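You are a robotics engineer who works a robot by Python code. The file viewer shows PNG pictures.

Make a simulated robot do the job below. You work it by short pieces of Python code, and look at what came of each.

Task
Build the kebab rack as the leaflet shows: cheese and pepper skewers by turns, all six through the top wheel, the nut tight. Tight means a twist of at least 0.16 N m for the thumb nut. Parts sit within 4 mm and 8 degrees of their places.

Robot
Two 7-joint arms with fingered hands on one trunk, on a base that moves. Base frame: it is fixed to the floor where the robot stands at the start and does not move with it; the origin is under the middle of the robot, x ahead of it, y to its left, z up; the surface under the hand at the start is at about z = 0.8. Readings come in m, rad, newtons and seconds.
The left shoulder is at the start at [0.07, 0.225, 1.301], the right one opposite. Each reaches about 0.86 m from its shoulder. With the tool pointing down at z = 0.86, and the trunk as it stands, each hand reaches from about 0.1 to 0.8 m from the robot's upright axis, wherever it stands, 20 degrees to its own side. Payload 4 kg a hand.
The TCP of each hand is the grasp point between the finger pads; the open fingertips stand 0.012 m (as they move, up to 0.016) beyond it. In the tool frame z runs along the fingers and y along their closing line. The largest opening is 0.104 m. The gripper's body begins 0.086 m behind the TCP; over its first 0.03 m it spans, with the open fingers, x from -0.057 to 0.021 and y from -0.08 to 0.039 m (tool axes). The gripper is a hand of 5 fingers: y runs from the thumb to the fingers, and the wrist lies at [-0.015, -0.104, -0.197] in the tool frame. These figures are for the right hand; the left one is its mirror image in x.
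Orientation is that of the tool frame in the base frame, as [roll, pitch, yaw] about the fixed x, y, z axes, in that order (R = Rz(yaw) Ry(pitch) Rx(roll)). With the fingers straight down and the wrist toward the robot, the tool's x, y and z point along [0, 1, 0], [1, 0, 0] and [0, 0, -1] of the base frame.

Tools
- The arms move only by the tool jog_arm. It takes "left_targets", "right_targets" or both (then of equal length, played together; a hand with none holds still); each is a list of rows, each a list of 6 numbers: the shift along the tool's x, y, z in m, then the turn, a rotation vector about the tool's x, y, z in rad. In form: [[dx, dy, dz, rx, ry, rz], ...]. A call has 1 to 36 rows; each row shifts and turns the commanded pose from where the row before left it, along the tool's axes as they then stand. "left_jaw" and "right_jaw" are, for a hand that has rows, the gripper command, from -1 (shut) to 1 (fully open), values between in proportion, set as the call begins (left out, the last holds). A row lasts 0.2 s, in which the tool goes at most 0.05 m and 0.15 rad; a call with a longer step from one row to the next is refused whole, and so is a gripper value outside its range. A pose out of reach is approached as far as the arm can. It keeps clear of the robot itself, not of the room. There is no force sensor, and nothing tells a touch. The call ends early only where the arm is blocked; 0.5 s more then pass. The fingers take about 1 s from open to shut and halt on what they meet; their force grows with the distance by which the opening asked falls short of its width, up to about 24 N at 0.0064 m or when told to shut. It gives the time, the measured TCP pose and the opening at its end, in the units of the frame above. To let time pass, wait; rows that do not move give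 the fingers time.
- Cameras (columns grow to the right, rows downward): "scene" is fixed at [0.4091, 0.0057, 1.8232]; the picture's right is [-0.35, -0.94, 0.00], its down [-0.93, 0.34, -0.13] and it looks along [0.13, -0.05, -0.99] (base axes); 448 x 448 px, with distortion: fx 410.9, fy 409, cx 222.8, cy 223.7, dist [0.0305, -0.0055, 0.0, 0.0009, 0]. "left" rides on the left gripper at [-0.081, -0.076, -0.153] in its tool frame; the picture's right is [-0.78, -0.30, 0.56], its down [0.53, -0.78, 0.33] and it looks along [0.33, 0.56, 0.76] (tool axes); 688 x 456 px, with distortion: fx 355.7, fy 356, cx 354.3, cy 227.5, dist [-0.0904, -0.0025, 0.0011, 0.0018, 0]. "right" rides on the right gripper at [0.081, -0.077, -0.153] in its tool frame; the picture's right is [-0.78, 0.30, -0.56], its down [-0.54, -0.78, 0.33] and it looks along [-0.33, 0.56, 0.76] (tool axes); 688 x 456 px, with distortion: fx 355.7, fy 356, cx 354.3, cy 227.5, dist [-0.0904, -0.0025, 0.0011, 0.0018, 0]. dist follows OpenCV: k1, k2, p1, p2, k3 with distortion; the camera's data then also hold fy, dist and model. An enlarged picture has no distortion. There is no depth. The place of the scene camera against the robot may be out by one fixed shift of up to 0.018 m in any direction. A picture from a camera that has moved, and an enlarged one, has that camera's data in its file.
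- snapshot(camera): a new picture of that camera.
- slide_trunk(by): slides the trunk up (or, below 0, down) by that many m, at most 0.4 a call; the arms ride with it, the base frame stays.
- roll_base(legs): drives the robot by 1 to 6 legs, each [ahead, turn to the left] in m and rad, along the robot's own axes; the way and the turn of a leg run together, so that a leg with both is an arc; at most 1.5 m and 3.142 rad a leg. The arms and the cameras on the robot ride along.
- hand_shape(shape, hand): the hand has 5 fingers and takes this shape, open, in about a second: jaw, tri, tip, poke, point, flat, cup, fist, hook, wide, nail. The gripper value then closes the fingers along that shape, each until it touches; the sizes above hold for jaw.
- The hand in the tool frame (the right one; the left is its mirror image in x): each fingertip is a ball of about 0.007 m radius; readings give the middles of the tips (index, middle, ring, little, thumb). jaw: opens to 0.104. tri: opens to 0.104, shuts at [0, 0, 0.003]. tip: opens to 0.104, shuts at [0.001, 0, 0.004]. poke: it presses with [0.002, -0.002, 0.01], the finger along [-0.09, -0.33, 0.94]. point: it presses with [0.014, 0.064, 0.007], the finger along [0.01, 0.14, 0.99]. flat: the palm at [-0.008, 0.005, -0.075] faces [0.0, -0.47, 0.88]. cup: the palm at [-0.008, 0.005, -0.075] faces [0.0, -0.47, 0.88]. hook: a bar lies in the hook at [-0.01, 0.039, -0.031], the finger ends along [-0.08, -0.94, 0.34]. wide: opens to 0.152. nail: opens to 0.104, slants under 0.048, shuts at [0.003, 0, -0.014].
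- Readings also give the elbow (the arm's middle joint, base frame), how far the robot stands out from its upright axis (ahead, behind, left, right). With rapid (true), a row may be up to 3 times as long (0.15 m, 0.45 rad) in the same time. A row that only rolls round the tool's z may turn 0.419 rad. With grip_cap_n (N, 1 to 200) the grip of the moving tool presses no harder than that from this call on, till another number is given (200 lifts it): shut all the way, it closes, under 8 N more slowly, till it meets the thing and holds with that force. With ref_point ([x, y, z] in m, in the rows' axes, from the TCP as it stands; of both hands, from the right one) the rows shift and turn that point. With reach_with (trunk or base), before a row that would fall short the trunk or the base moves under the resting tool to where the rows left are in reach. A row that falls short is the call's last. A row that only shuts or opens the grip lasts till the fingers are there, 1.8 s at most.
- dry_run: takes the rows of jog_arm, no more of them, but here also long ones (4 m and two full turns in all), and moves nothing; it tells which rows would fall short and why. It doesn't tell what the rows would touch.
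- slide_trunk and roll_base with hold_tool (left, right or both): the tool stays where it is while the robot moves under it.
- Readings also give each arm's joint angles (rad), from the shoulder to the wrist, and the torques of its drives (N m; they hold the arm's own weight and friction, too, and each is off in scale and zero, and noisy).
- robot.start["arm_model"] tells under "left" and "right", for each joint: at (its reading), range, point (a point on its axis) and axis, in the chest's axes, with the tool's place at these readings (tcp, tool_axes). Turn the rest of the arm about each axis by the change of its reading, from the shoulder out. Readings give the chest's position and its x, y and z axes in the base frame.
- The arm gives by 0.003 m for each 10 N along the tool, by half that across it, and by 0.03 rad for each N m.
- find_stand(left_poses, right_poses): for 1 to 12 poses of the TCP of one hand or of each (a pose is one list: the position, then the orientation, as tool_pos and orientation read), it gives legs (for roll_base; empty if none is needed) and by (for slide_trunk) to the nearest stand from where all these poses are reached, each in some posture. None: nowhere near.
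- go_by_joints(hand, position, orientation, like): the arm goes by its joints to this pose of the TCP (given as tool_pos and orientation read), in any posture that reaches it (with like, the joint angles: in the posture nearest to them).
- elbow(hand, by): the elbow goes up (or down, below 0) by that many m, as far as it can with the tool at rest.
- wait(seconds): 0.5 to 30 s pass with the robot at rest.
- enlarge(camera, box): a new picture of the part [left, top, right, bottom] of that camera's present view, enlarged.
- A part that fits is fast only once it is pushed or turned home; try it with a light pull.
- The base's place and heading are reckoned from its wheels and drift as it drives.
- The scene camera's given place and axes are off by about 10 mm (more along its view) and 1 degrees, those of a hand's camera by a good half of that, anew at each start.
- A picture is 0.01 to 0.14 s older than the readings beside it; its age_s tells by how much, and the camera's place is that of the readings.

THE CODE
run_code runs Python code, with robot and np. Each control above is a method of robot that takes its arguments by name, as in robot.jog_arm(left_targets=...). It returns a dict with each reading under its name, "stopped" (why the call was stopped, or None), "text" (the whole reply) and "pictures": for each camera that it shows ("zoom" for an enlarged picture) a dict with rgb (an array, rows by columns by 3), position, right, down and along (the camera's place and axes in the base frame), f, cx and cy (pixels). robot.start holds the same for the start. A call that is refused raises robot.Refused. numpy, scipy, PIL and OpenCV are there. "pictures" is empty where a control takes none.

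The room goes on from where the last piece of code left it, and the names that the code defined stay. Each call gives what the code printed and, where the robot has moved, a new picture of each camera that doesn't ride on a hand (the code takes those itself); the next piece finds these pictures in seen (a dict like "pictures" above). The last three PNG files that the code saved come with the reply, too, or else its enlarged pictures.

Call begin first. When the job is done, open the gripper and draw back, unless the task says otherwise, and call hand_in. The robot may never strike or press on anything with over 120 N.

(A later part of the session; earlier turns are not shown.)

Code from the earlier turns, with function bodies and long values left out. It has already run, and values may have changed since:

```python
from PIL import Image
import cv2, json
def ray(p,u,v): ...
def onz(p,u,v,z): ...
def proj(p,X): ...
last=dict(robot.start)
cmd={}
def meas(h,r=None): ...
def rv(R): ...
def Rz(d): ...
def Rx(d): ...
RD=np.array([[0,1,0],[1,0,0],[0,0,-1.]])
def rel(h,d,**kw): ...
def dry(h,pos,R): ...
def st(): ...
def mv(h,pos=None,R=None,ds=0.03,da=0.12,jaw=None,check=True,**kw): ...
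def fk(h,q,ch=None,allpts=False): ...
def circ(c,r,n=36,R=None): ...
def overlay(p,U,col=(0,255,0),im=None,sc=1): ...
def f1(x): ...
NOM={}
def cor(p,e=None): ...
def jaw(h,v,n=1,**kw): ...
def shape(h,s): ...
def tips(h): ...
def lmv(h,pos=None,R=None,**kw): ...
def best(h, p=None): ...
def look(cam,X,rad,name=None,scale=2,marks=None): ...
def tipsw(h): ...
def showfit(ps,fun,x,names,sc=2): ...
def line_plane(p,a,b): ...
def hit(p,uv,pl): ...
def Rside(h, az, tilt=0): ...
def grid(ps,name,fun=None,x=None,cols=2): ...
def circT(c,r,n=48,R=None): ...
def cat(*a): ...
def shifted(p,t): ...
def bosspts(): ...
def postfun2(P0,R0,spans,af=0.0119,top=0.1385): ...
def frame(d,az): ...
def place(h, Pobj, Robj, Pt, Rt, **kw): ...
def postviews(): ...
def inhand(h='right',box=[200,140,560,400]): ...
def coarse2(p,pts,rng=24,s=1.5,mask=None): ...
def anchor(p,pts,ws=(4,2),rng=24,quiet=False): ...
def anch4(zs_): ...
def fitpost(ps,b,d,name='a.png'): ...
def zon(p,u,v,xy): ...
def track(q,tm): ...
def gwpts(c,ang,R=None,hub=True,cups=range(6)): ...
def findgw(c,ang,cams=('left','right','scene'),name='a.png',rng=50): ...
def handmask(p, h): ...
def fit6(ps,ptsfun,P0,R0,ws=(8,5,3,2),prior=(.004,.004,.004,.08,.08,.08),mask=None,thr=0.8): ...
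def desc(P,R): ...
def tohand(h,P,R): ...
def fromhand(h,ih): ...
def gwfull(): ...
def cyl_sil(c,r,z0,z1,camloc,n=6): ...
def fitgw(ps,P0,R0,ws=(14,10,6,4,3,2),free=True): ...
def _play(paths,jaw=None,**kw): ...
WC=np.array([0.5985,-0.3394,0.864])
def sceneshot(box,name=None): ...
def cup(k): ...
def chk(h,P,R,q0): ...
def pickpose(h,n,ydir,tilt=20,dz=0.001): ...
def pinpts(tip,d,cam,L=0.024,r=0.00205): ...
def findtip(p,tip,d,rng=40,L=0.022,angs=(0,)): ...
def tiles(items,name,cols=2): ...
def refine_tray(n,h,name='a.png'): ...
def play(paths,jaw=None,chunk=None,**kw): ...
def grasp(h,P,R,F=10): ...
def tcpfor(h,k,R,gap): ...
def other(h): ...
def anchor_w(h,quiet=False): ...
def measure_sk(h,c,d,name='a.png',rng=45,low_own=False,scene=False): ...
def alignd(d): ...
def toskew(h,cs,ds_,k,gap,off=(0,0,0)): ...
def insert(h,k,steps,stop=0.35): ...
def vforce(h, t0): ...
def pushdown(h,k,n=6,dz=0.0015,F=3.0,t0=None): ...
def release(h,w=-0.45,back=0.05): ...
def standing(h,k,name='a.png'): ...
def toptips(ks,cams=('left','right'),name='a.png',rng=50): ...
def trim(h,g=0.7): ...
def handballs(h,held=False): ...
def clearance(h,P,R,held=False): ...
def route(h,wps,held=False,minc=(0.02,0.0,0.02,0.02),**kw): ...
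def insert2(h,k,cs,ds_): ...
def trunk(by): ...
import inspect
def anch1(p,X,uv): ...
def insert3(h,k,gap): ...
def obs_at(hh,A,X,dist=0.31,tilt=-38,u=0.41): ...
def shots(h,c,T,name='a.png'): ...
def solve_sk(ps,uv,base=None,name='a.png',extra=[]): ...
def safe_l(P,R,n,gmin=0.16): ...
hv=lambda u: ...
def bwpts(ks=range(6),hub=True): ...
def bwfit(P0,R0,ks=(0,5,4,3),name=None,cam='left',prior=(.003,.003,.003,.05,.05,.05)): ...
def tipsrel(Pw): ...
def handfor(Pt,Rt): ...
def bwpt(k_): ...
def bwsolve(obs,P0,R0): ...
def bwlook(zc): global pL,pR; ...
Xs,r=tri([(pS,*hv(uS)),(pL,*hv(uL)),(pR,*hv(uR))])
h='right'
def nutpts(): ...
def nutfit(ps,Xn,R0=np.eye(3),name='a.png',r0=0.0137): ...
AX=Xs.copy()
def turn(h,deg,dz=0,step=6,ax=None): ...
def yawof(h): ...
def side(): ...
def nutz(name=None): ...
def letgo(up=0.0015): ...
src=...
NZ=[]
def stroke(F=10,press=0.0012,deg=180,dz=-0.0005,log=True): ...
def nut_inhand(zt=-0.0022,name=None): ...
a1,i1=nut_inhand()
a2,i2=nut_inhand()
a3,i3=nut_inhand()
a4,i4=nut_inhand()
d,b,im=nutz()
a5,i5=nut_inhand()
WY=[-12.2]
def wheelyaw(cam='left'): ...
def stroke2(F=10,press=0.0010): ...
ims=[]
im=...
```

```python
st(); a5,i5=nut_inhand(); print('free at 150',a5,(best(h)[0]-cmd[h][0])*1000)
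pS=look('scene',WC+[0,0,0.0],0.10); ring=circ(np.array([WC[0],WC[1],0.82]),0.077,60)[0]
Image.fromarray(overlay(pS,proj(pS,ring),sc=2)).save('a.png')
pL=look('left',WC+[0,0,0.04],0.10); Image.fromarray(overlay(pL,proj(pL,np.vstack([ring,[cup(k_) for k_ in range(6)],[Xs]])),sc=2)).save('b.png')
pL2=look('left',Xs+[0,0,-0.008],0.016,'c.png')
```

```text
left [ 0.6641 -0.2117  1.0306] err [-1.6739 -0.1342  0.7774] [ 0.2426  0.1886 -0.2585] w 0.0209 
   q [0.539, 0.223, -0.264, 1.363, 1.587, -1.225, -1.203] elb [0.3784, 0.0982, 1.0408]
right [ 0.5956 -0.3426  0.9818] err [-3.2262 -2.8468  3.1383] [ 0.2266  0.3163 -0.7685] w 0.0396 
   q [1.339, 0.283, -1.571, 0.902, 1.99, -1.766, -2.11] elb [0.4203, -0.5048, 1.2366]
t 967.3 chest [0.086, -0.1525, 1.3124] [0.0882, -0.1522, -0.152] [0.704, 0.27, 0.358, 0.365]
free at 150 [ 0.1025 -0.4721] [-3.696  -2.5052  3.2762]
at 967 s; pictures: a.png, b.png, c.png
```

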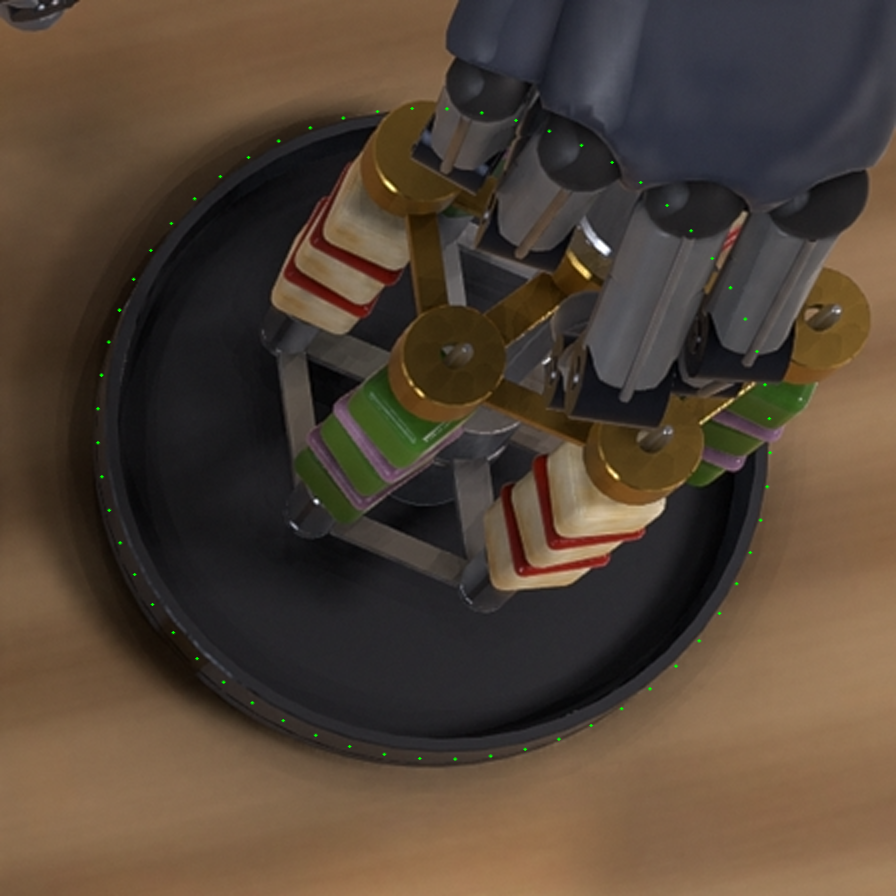

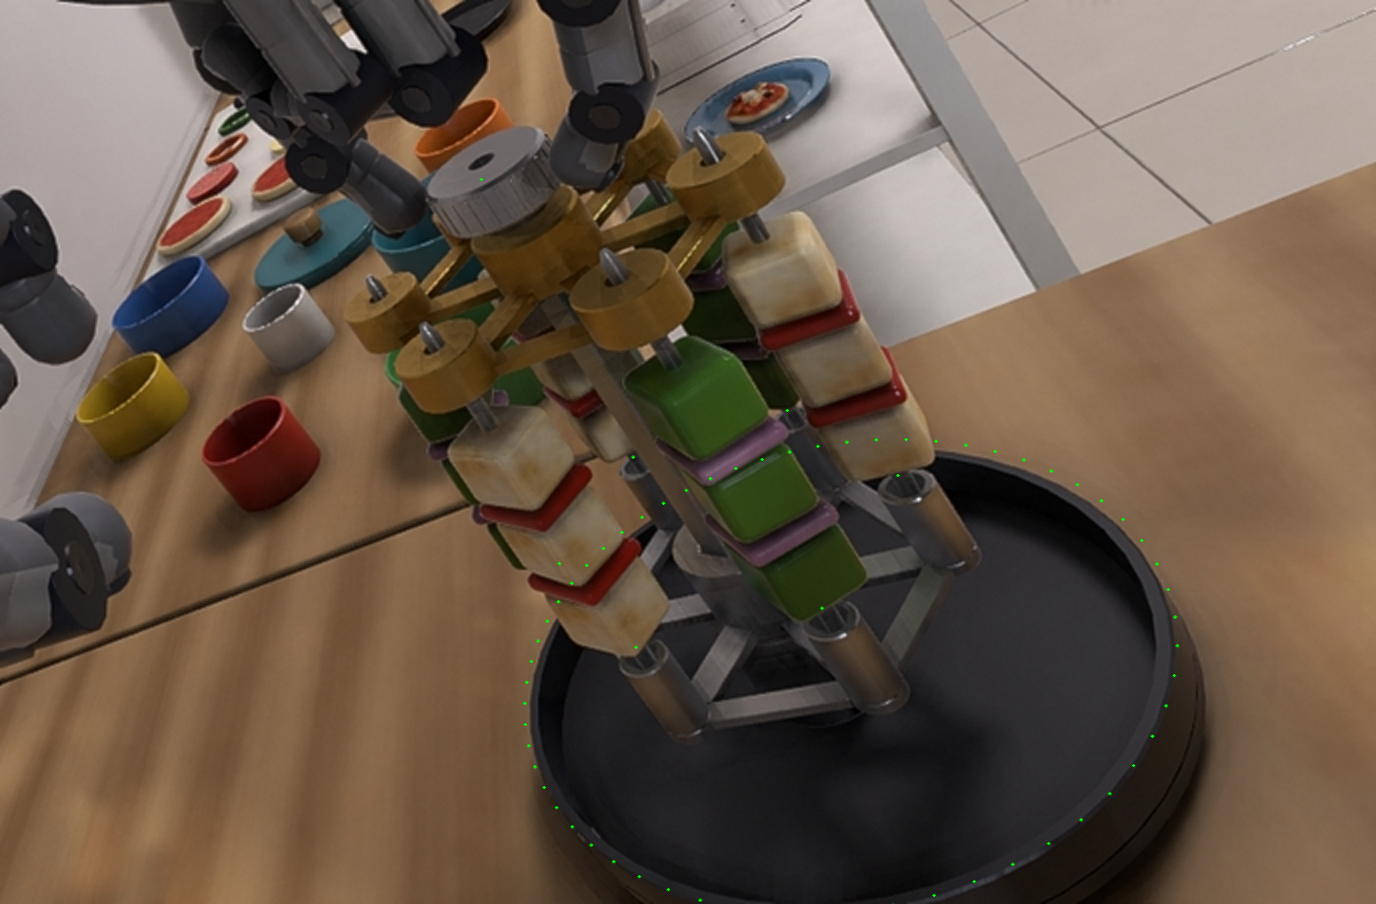

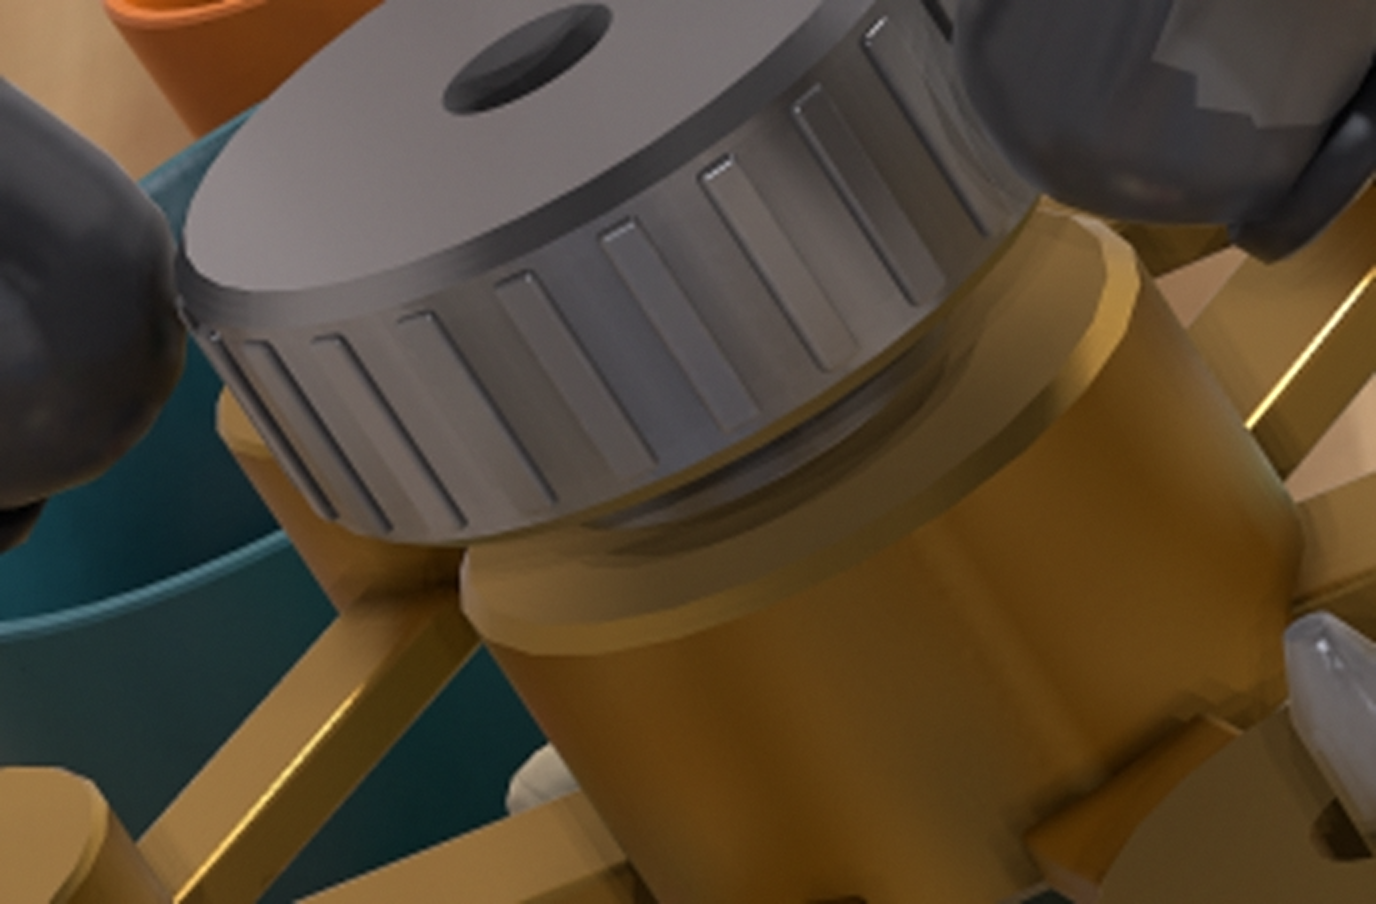

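```python
trim('right',1.0)
g='left'; az=136; ur=np.array([np.cos(np.radians(az)),np.sin(np.radians(az)),0])
Rh=Rz(az-180)@RD@Rx(-43)
print(route(g,[([0.62,-0.16,1.0],Rz(-65)@RD@Rx(-42))])); shape(g,'poke'); ti=tips(g)[0]; print(ti)
tp=np.array([WC[0],WC[1],0.8125])+ur*0.057; Ph=tp-Rh@ti
print(dry(g,Ph,Rh)[:80])
print(safe_l(Ph+ur*0.06+[0,0,0.07],Rh,4,gmin=0.15)); trim(g); print(safe_l(Ph+ur*0.018+[0,0,0.035],Rh,2,gmin=0.15)); trim(g); st()
pS=look('scene',WC+ur*0.04,0.11,'a.png'); pL=look('left',WC+ur*0.03+[0,0,-0.01],0.07,'b.png')
```

```text
True
[-0.0021  0.0036  0.0044]
every row is in reach
left fingertips at the last pose, as now bent (base frame)
True
True
left [ 0.542  -0.2817  0.8493] err [0.7301 0.2027 0.6064] [ 0.3178  0.1624 -0.3922] w 0.0001 
   q [-0.113, 0.07, -0.557, 1.58, 0.871, -0.087, -0.883] elb [0.1704, 0.0755, 0.9823]
right [ 0.5958 -0.343   0.9817] err [ 0.6698 -0.7416 -0.2379] [ 0.1687  0.2175 -0.7649] w 0.0396 
   q [1.339, 0.284, -1.571, 0.904, 1.99, -1.765, -2.11] elb [0.4216, -0.5042, 1.2382]
t 975.6 chest [0.0868, -0.153, 1.3103] [0.0882, -0.1522, -0.152] [0.703, 0.27, 0.308, 0.365]
at 976 s; pictures: scene, a.png, b.png
```

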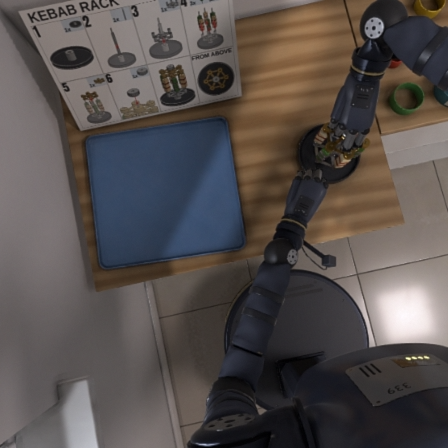

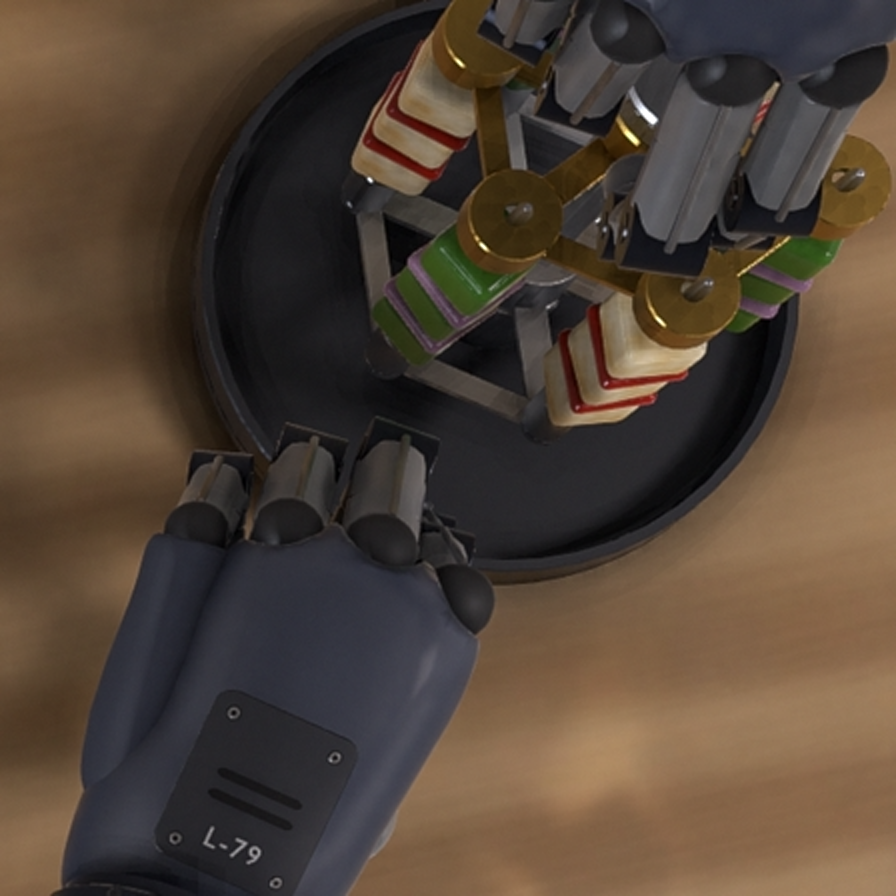

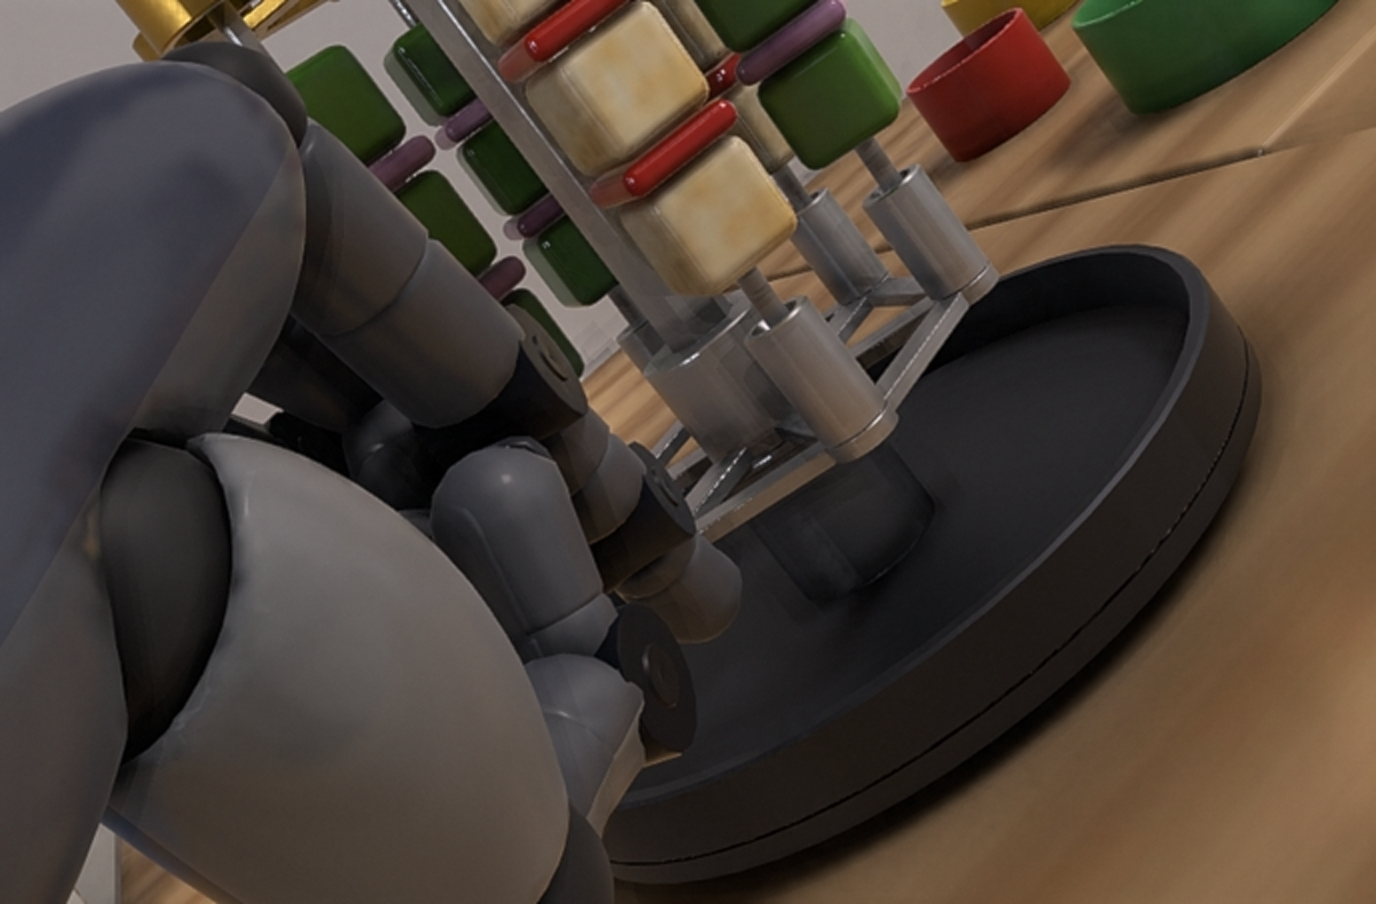

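```python
Xk=onz(pS,400/2,422/2,0.892); print('knuckle',(Xk-WC)[:2]@ur[:2]*1000)
lmv(g,Ph+ur*0.003+[0,0,0.014],Rh,ds=0.006); trim(g); lmv(g,Ph+ur*0.001+[0,0,0.009],Rh,ds=0.004); tL0=last['left_joint torques']
for i in range(12):
    rel(g,[0,0,-0.0015]); f=vforce(g,tL0); tw=tipsw(g)[0]; print(f.round(1),tw[2],round((tw-WC)[:2]@ur[:2]*1000,1))
    if f[2]>9 or np.linalg.norm(f[:2])>8: break
pS=look('scene',WC+ur*0.04,0.11,'a.png'); pL=look('left',WC+ur*0.02+[0,0,-0.0],0.07,'b.png')
```

```text
knuckle 67.92090937618525
[ 1.1 -1.2 -0.9] 0.8188042712345638 61.3
[ 0.7 -1.2 -1.2] 0.8170042712345638 60.9
[-0.8 -0.3  0.8] 0.8167099352525982 60.9
[-0.1 -0.7  0. ] 0.8144099352525982 60.4
[ 3.7 -4.5 -0.2] 0.8134524098313284 62.6
[ 0.4 -1.9  2.2] 0.8136562377753174 59.0
[ 0.8 -2.7  5.2] 0.8131356988741099 60.4
[-0.2 -3.   6.5] 0.8130651785930922 61.4
[-3.3 -0.   8.7] 0.8134144424548804 61.2
[-3.6  0.4 13. ] 0.811936469044509 61.1
at 983 s; pictures: scene, a.png, b.png
```

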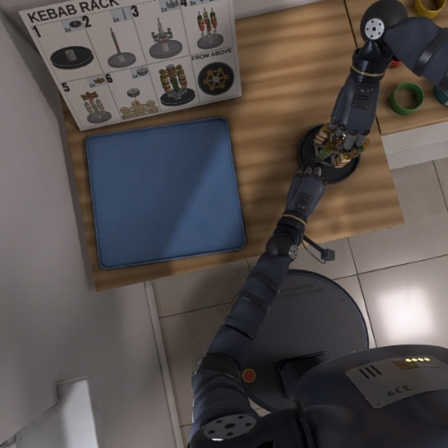

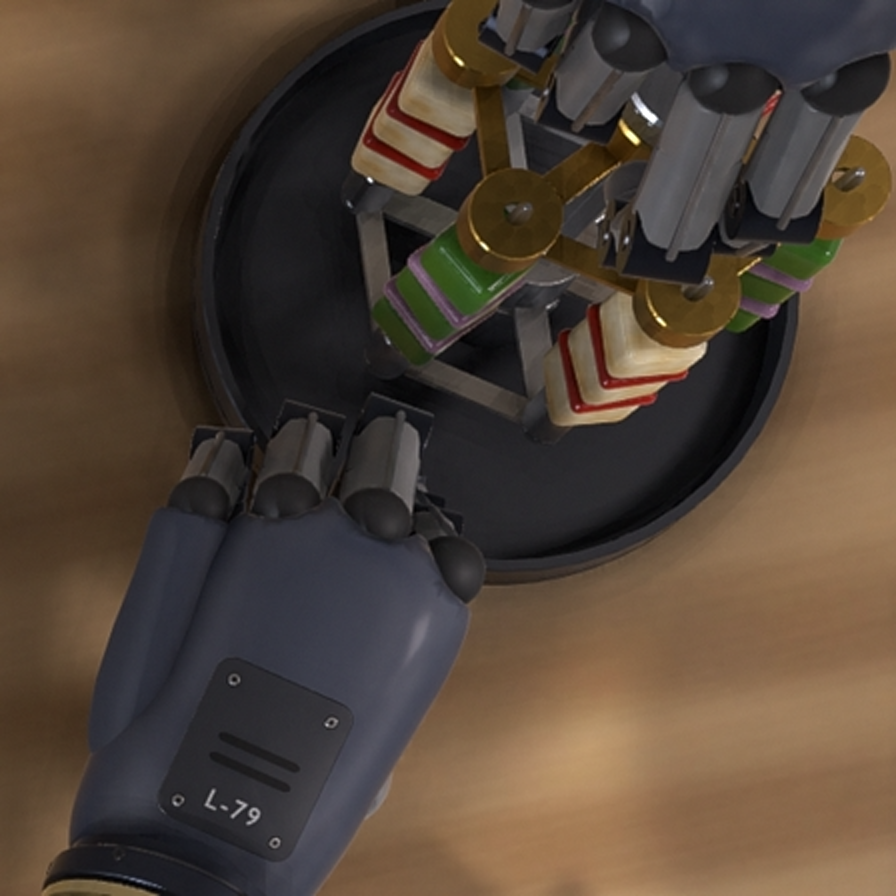

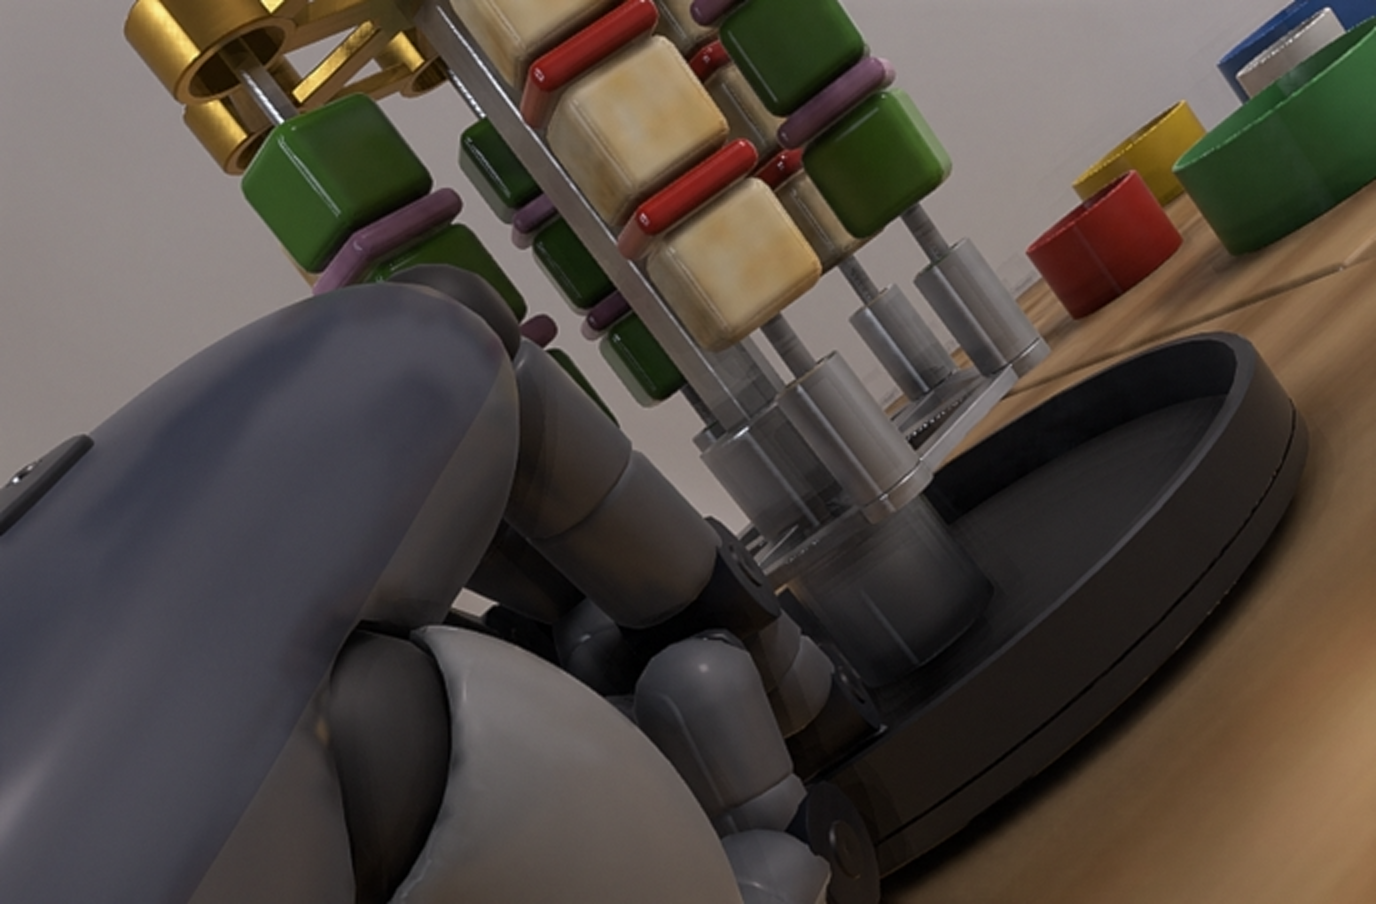

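```python
def Jac(h,q):
    P,Rr=fk(h,q); J=[]
    for i in range(7):
        q2=np.array(q,float); q2[i]+=1e-4; P2,R2=fk(h,q2); J.append(np.r_[(P2-P)/1e-4,rv(R2@Rr.T)/1e-4])
    return np.array(J)
def wrench(h,t0):
    J=Jac(h,last[h+'_joint angles']); dt=np.array(last[h+'_joint torques'])-np.array(t0); w=1/np.array([.45,.45,.3,.3,.1,.1,.05])
    A=np.vstack([J*w[:,None],np.diag([1/8,1/8,1/8,1/0.1,1/0.1,1/1.0])]); return np.linalg.lstsq(A,np.r_[dt*w,np.zeros(6)],rcond=None)[0]  # what the hand exerts
def lowview(): return robot.enlarge(camera='left',box=[330,20,560,250])['pictures']['zoom']['rgb']
def lowshift(a,b):
    s,_=cv2.phaseCorrelate(cv2.cvtColor(a,cv2.COLOR_RGB2GRAY).astype(np.float32),cv2.cvtColor(b,cv2.COLOR_RGB2GRAY).astype(np.float32)); return np.round(s,1)
h='right'; print(Jac(h,last['right_joint angles'])[:,5].round(2))
mv(h,[cmd[h][0][0],cmd[h][0][1],0.9787],cmd[h][1]); a1,i1=nut_inhand(); print('free',a1)
L0=lowview()
jaw(h,-1,grip_cap_n=14); t0=last['right_joint torques']; print(last['right_width'])
sh=np.array([0.5982,-0.3400,0])-best(h)[0]-cmd[h][1]@np.array([0.0004,0.0002,0]); sh[2]=0; print('shift',sh*1000)
rel(h,sh*0.5); print(wrench(h,t0).round(2)); rel(h,sh*0.5); print(wrench(h,t0).round(2)); a2,i2=nut_inhand(); print('gripped',a2)
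AX=cmd[h][0]+cmd[h][1]@np.array([0.0004,0.0002,0])
L1=lowview(); Image.fromarray(np.vstack([np.hstack([L0,L1]),np.hstack([i1,i2])])).save('a.png')
```

```text
[ 0.   -0.97 -0.22  0.97 -0.19 -0.52 -0.78]
free [-1.6759  1.2702]
0.0203
shift [3.9379 2.7943 0.    ]
[ 0.94 -0.52  1.82  0.06  0.02  0.06]
[ 0.9  -0.4   1.98  0.03  0.02  0.08]
gripped [-1.2899  1.8867]
at 988 s; pictures: scene, a.png
```

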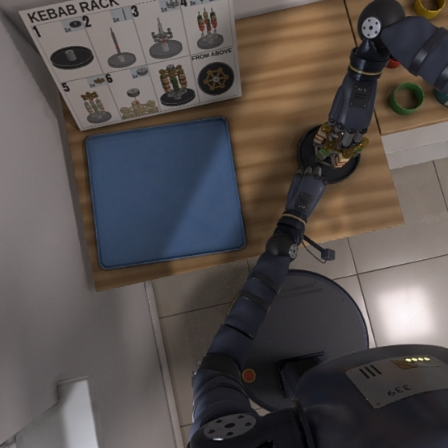

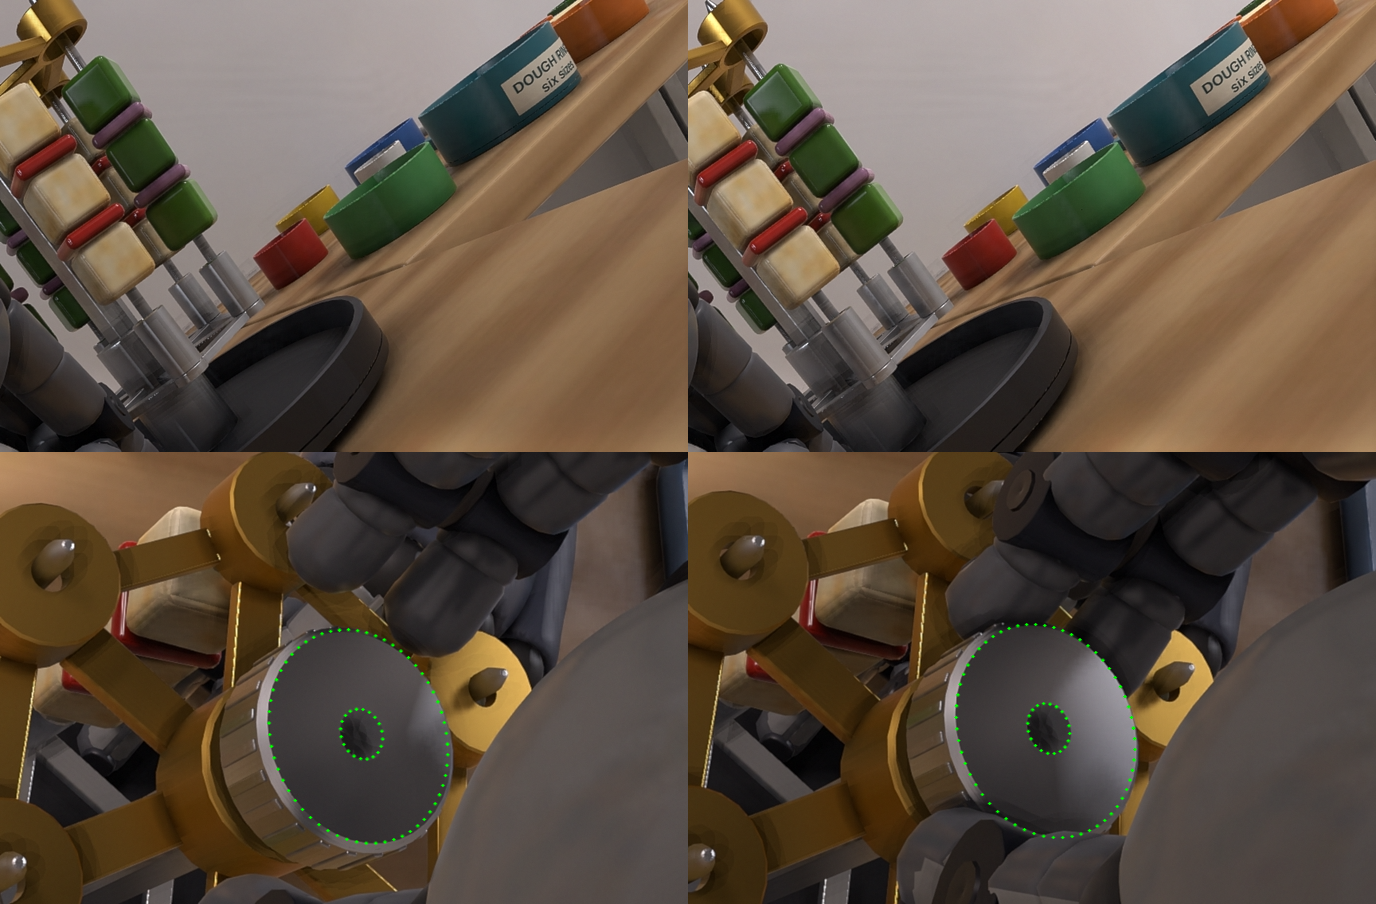

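```python
LOG=[]
def lowview(): return robot.enlarge(camera='left',box=[290,120,420,230])['pictures']['zoom']['rgb']
L0=lowview()
def tight_run(n,step=10,lim=0.30):
    t0=last['right_joint torques']; b0=t0[6]
    for i in range(n):
        if yawof(h)-step<-35: print('end of stroke'); break
        ok=turn(h,-step,-0.001*step/360,step=3.4); tq=last['right_joint torques']; j7=Jac(h,last['right_joint angles'])[6,5]
        P_,R_=best(h); sft=lowshift(L0,lowview()); LOG.append((yawof(h),tq))
        print(round(yawof(h)),'tq',tq[4:],'Mz7',round(tq[6]/j7,2),'w',last['right_width'],'err',((P_-cmd[h][0])*1000).round(1),np.degrees(rv(R_@cmd[h][1].T)).round(1),'low',sft)
        if not ok or abs(tq[6]/j7)>lim or np.abs(sft).max()>12: break
tight_run(18)
Image.fromarray(np.hstack([L0,lowview()])).save('a.png'); Image.fromarray(nut_inhand()[1]).save('b.png')
```

```text
140 tq [0.68, -0.39, 0.06] Mz7 -0.08 w 0.0196 err [-0.9 -1.6  0.4] [ 0.1  0.2 -0.7] low [-0.3  0.3]
130 tq [0.86, -0.15, 0.09] Mz7 -0.11 w 0.0195 err [-0.6 -1.   0.1] [ 0.   0.2 -0.7] low [-1.4  0.4]
120 tq [0.86, 0.06, 0.1] Mz7 -0.13 w 0.0194 err [-1.1 -0.9  0.1] [-0.   0.1 -0.6] low [-0.3 -0.1]
110 tq [0.92, 0.14, 0.08] Mz7 -0.1 w 0.0191 err [-1.3 -0.6  0.6] [ 0.   0.1 -0.6] low [-3.9  0. ]
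100 tq [0.85, 0.38, 0.11] Mz7 -0.14 w 0.0187 err [-1.5 -0.8  1.1] [ 0.1  0.4 -0.6] low [ 0.  -0.5]
90 tq [0.76, 0.35, 0.01] Mz7 -0.01 w 0.0186 err [-1.4 -1.   0.3] [ 0.1  0.3 -0.4] low [-0.1 -0.5]
80 tq [0.45, 0.59, 0.05] Mz7 -0.06 w 0.0186 err [-1.1 -0.2 -0.3] [ 0.   0.2 -0.5] low [ 0.2 -0.6]
70 tq [0.47, 0.82, 0.06] Mz7 -0.08 w 0.0186 err [-0.3  0.1 -0.1] [ 0.2  0.4 -0.5] low [ 0.2 -0.3]
60 tq [0.18, 0.87, 0.02] Mz7 -0.03 w 0.0186 err [-0.7 -0.4 -0.4] [ 0.2  0.3 -0.5] low [ 0.2 -0.4]
50 tq [-0.05, 1.0, 0.05] Mz7 -0.06 w 0.0185 err [ 0.2  0.1 -0.3] [ 0.2  0.1 -0.6] low [ 0.4 -0.6]
40 tq [-0.3, 0.93, -0.03] Mz7 0.04 w 0.018 err [-0.1  1.   0.6] [ 0.3 -0.  -0.6] low [ 0.4 -0.4]
30 tq [-0.54, 0.62, -0.02] Mz7 0.03 w 0.0178 err [-0.1  0.6  0.8] [ 0.2  0.3 -0.6] low [ 0.2 -0.4]
20 tq [-0.72, 0.46, 0.09] Mz7 -0.11 w 0.0197 err [0.3 0.6 0.3] [ 0.2  0.1 -0.4] low [ 0.3 -0.5]
10 tq [-0.92, 0.38, 0.05] Mz7 -0.06 w 0.0196 err [0.1 0.2 0. ] [ 0.4  0.  -0.6] low [-0.1 -0.6]
0 tq [-1.06, 0.05, 0.06] Mz7 -0.08 w 0.0196 err [ 0.3 -0.5  0.1] [ 0.1 -0.  -0.2] low [ 0.1 -0.5]
-10 tq [-1.14, 0.0, 0.05] Mz7 -0.06 w 0.019 err [ 1.4 -0.6  0.8] [ 0.1  0.3 -0.4] low [ 0.1 -0.6]
-20 tq [-1.18, -0.07, -0.01] Mz7 0.01 w 0.019 err [ 0.9 -0.8 -0.1] [ 0.2  0.1 -0.3] low [-4.8 -5.9]
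-30 tq [-1.14, -0.26, 0.13] Mz7 -0.17 w 0.019 err [ 0.9 -0.1  0.4] [ 0.3 -0.2 -0.7] low [ 0.3 -0.6]
at 1006 s; pictures: scene, a.png, b.png
```

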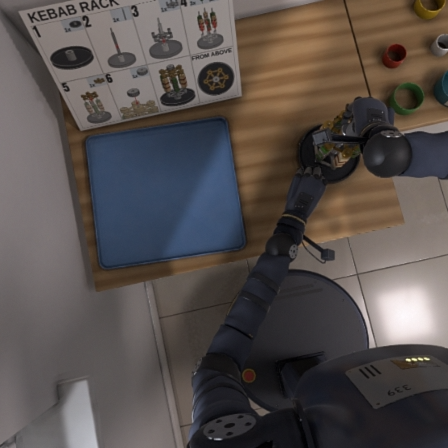

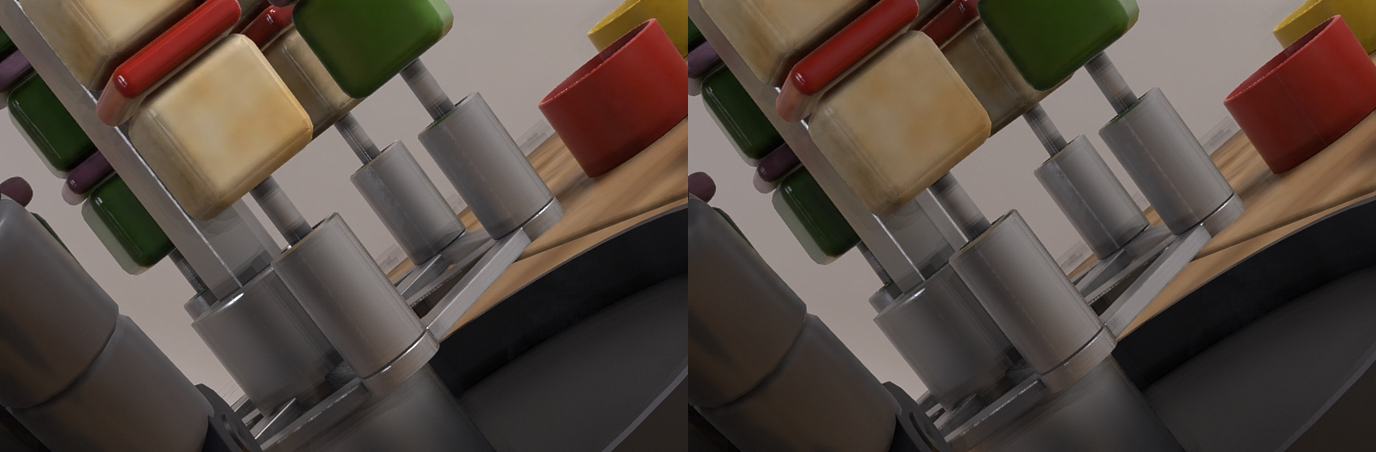

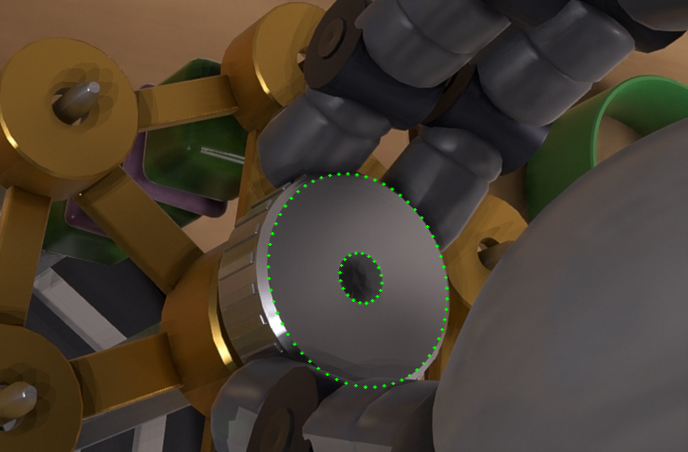

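```python
def regrip(F=14,press=0.0006,y0=150):
    global AX
    jaw(h,-0.22,grip_cap_n=200); tf=last['right_joint torques']; a4,i4=nut_inhand()
    turn(h,y0-yawof(h),0,step=8); a5,i5=nut_inhand(); e=(best(h)[0]-cmd[h][0])*1000; print('free torques',tf[4:],last['right_joint torques'][4:],'inhand',a4,a5,'err',e.round(1))
    jaw(h,-1,grip_cap_n=F); rel(h,[0,0,-press]); print('w',last['right_width'],last['right_joint torques'][4:]); return i4,i5
i4,i5=regrip()
tight_run(18,lim=0.28)
Image.fromarray(np.hstack([L0,lowview()])).save('a.png'); Image.fromarray(np.hstack([i5,nut_inhand()[1]])).save('b.png')
```

```text
free torques [-0.86, -0.1, 0.04] [0.46, -0.42, 0.11] inhand [0.5439 0.1682] [1.3312 1.8216] err [ 0.7 -0.4  0.7]
w 0.0227 [0.49, -0.38, 0.08]
140 tq [0.77, -0.33, 0.0] Mz7 -0.0 w 0.024 err [-0.2  0.4  0.6] [ 0.2  0.5 -0.4] low [ 0.  -0.4]
130 tq [0.86, -0.16, 0.06] Mz7 -0.08 w 0.0237 err [-0.5  0.7  1.5] [ 0.1  0.4 -0.6] low [-0.1 -0.5]
120 tq [0.69, 0.12, 0.02] Mz7 -0.03 w 0.0236 err [-0.3  1.2  1.8] [ 0.1  0.3 -0.5] low [ 0.  -0.3]
110 tq [0.8, 0.17, 0.03] Mz7 -0.04 w 0.0236 err [-0.9  0.7  0.7] [ 0.   0.3 -0.5] low [ 0.  -0.3]
100 tq [0.72, 0.39, 0.02] Mz7 -0.03 w 0.0222 err [-0.8  1.   1.5] [ 0.3 -0.  -0.6] low [ 0.2 -0.4]
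90 tq [0.7, 0.24, 0.1] Mz7 -0.13 w 0.0224 err [-0.6  1.2  0.9] [ 0.2  0.1 -0.6] low [ 0.3 -0.5]
80 tq [0.61, 0.44, 0.11] Mz7 -0.14 w 0.0224 err [-0.2  1.3  1.2] [ 0.2  0.5 -0.5] low [ 0.1 -0.4]
70 tq [0.23, 0.62, 0.05] Mz7 -0.06 w 0.0224 err [0.4 1.2 1.2] [ 0.2  0.4 -0.5] low [ 0.  -0.6]
60 tq [0.28, 0.64, -0.05] Mz7 0.06 w 0.0224 err [-0.1  0.6  1.4] [ 0.4  0.1 -0.4] low [ 0.1 -0.4]
50 tq [0.06, 0.66, 0.02] Mz7 -0.03 w 0.0224 err [0.9 1.2 0.9] [ 0.4  0.  -0.3] low [ 0.  -0.5]
40 tq [0.07, 0.76, 0.1] Mz7 -0.13 w 0.0224 err [0.1 1.4 1.8] [ 0.3  0.4 -0.4] low [ 0.3 -0.5]
30 tq [-0.26, 0.67, 0.11] Mz7 -0.14 w 0.0215 err [0.3 1.5 1.2] [ 0.4  0.1 -0.4] low [ 0.2 -0.2]
20 tq [-0.21, 0.38, 0.0] Mz7 -0.0 w 0.0213 err [0.8 0.3 1.1] [ 0.2  0.1 -0.6] low [ 0.2 -0.5]
10 tq [-0.64, 0.64, 0.1] Mz7 -0.13 w 0.0213 err [2.1 0.5 1.5] [ 0.5  0.4 -0.6] low [ 0.  -0.4]
0 tq [-0.46, 0.29, 0.02] Mz7 -0.03 w 0.0213 err [1.3 0.4 2. ] [ 0.1  0.1 -0.6] low [ 0.1 -0.3]
-10 tq [-0.53, 0.23, 0.09] Mz7 -0.11 w 0.0213 err [-0.2  1.5  1.5] [ 0.4  0.3 -0.4] low [ 0.  -0.4]
-20 tq [-0.71, 0.19, 0.02] Mz7 -0.03 w 0.0213 err [1.  1.1 0.4] [ 0.5 -0.2 -0.3] low [ 0.1 -0.4]
-30 tq [-0.49, -0.15, 0.1] Mz7 -0.13 w 0.0216 err [0.6 1.1 1. ] [ 0.2  0.1 -0.3] low [ 0.  -0.5]
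at 1033 s; pictures: scene, a.png, b.png
```

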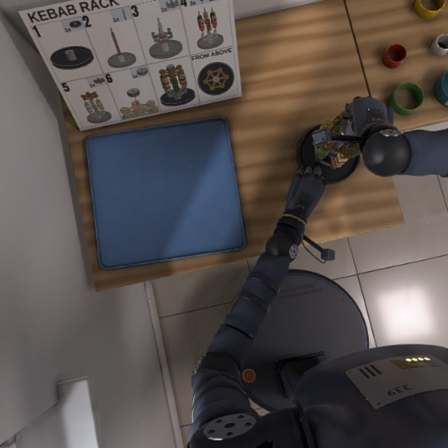

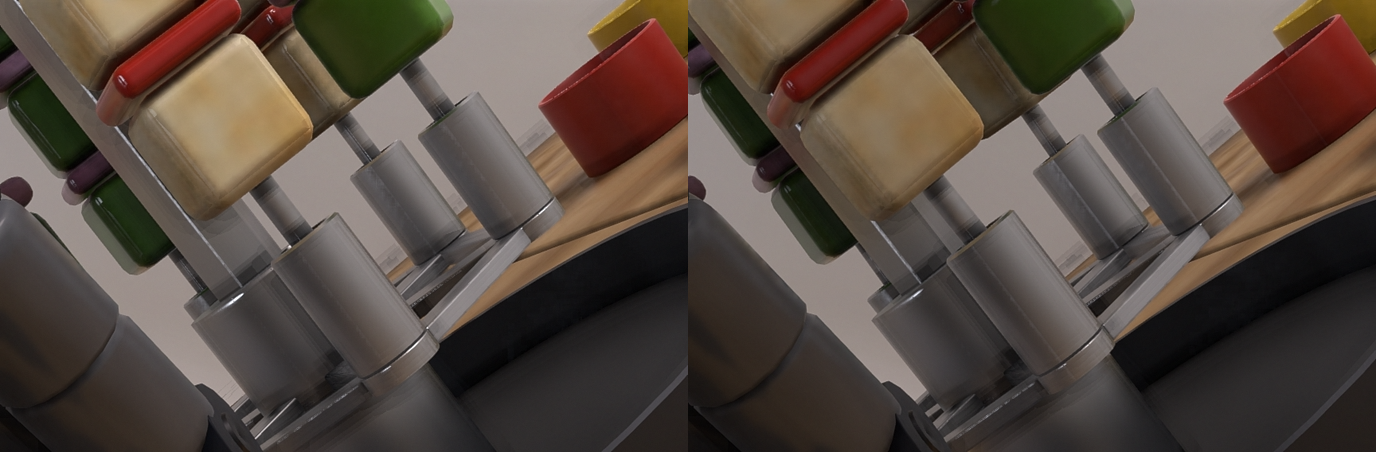

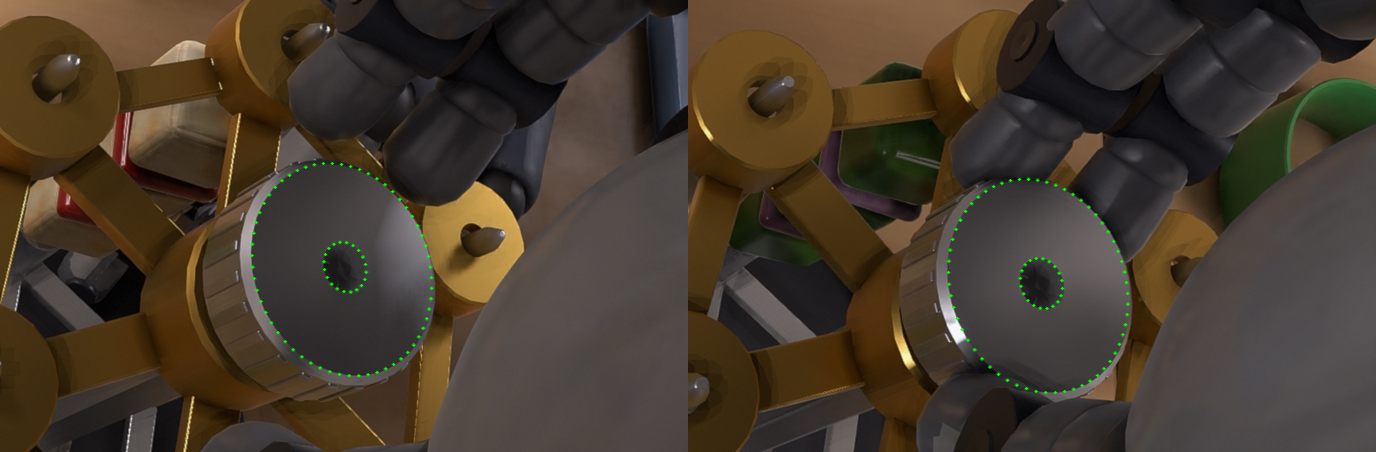

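```python
i4,i5=regrip(); i6=nut_inhand()[1]
tight_run(18,lim=0.28)
Image.fromarray(np.hstack([L0,lowview()])).save('a.png'); Image.fromarray(np.vstack([np.hstack([i4,i5]),np.hstack([i6,nut_inhand()[1]])])).save('b.png')
```

```text
free torques [-0.8, -0.08, 0.15] [0.53, -0.32, 0.12] inhand [-0.6364  0.7974] [2.121  1.4751] err [1.2 1.8 0.5]
w 0.0201 [0.3, -0.27, 0.03]
140 tq [0.35, -0.12, 0.03] Mz7 -0.04 w 0.0183 err [0.6 2.3 0.8] [ 0.2  0.3 -0.2] low [-0.1 -0.3]
130 tq [0.53, -0.54, 0.17] Mz7 -0.22 w 0.0183 err [1.6 2.2 1.2] [0.1 0.2 0.1] low [ 0.  -0.5]
120 tq [0.58, -0.76, 0.4] Mz7 -0.51 w 0.0178 err [1.5 2.6 0.4] [0.3 0.2 0. ] low [ 0.  -0.6]
at 1045 s; pictures: scene, a.png, b.png
```

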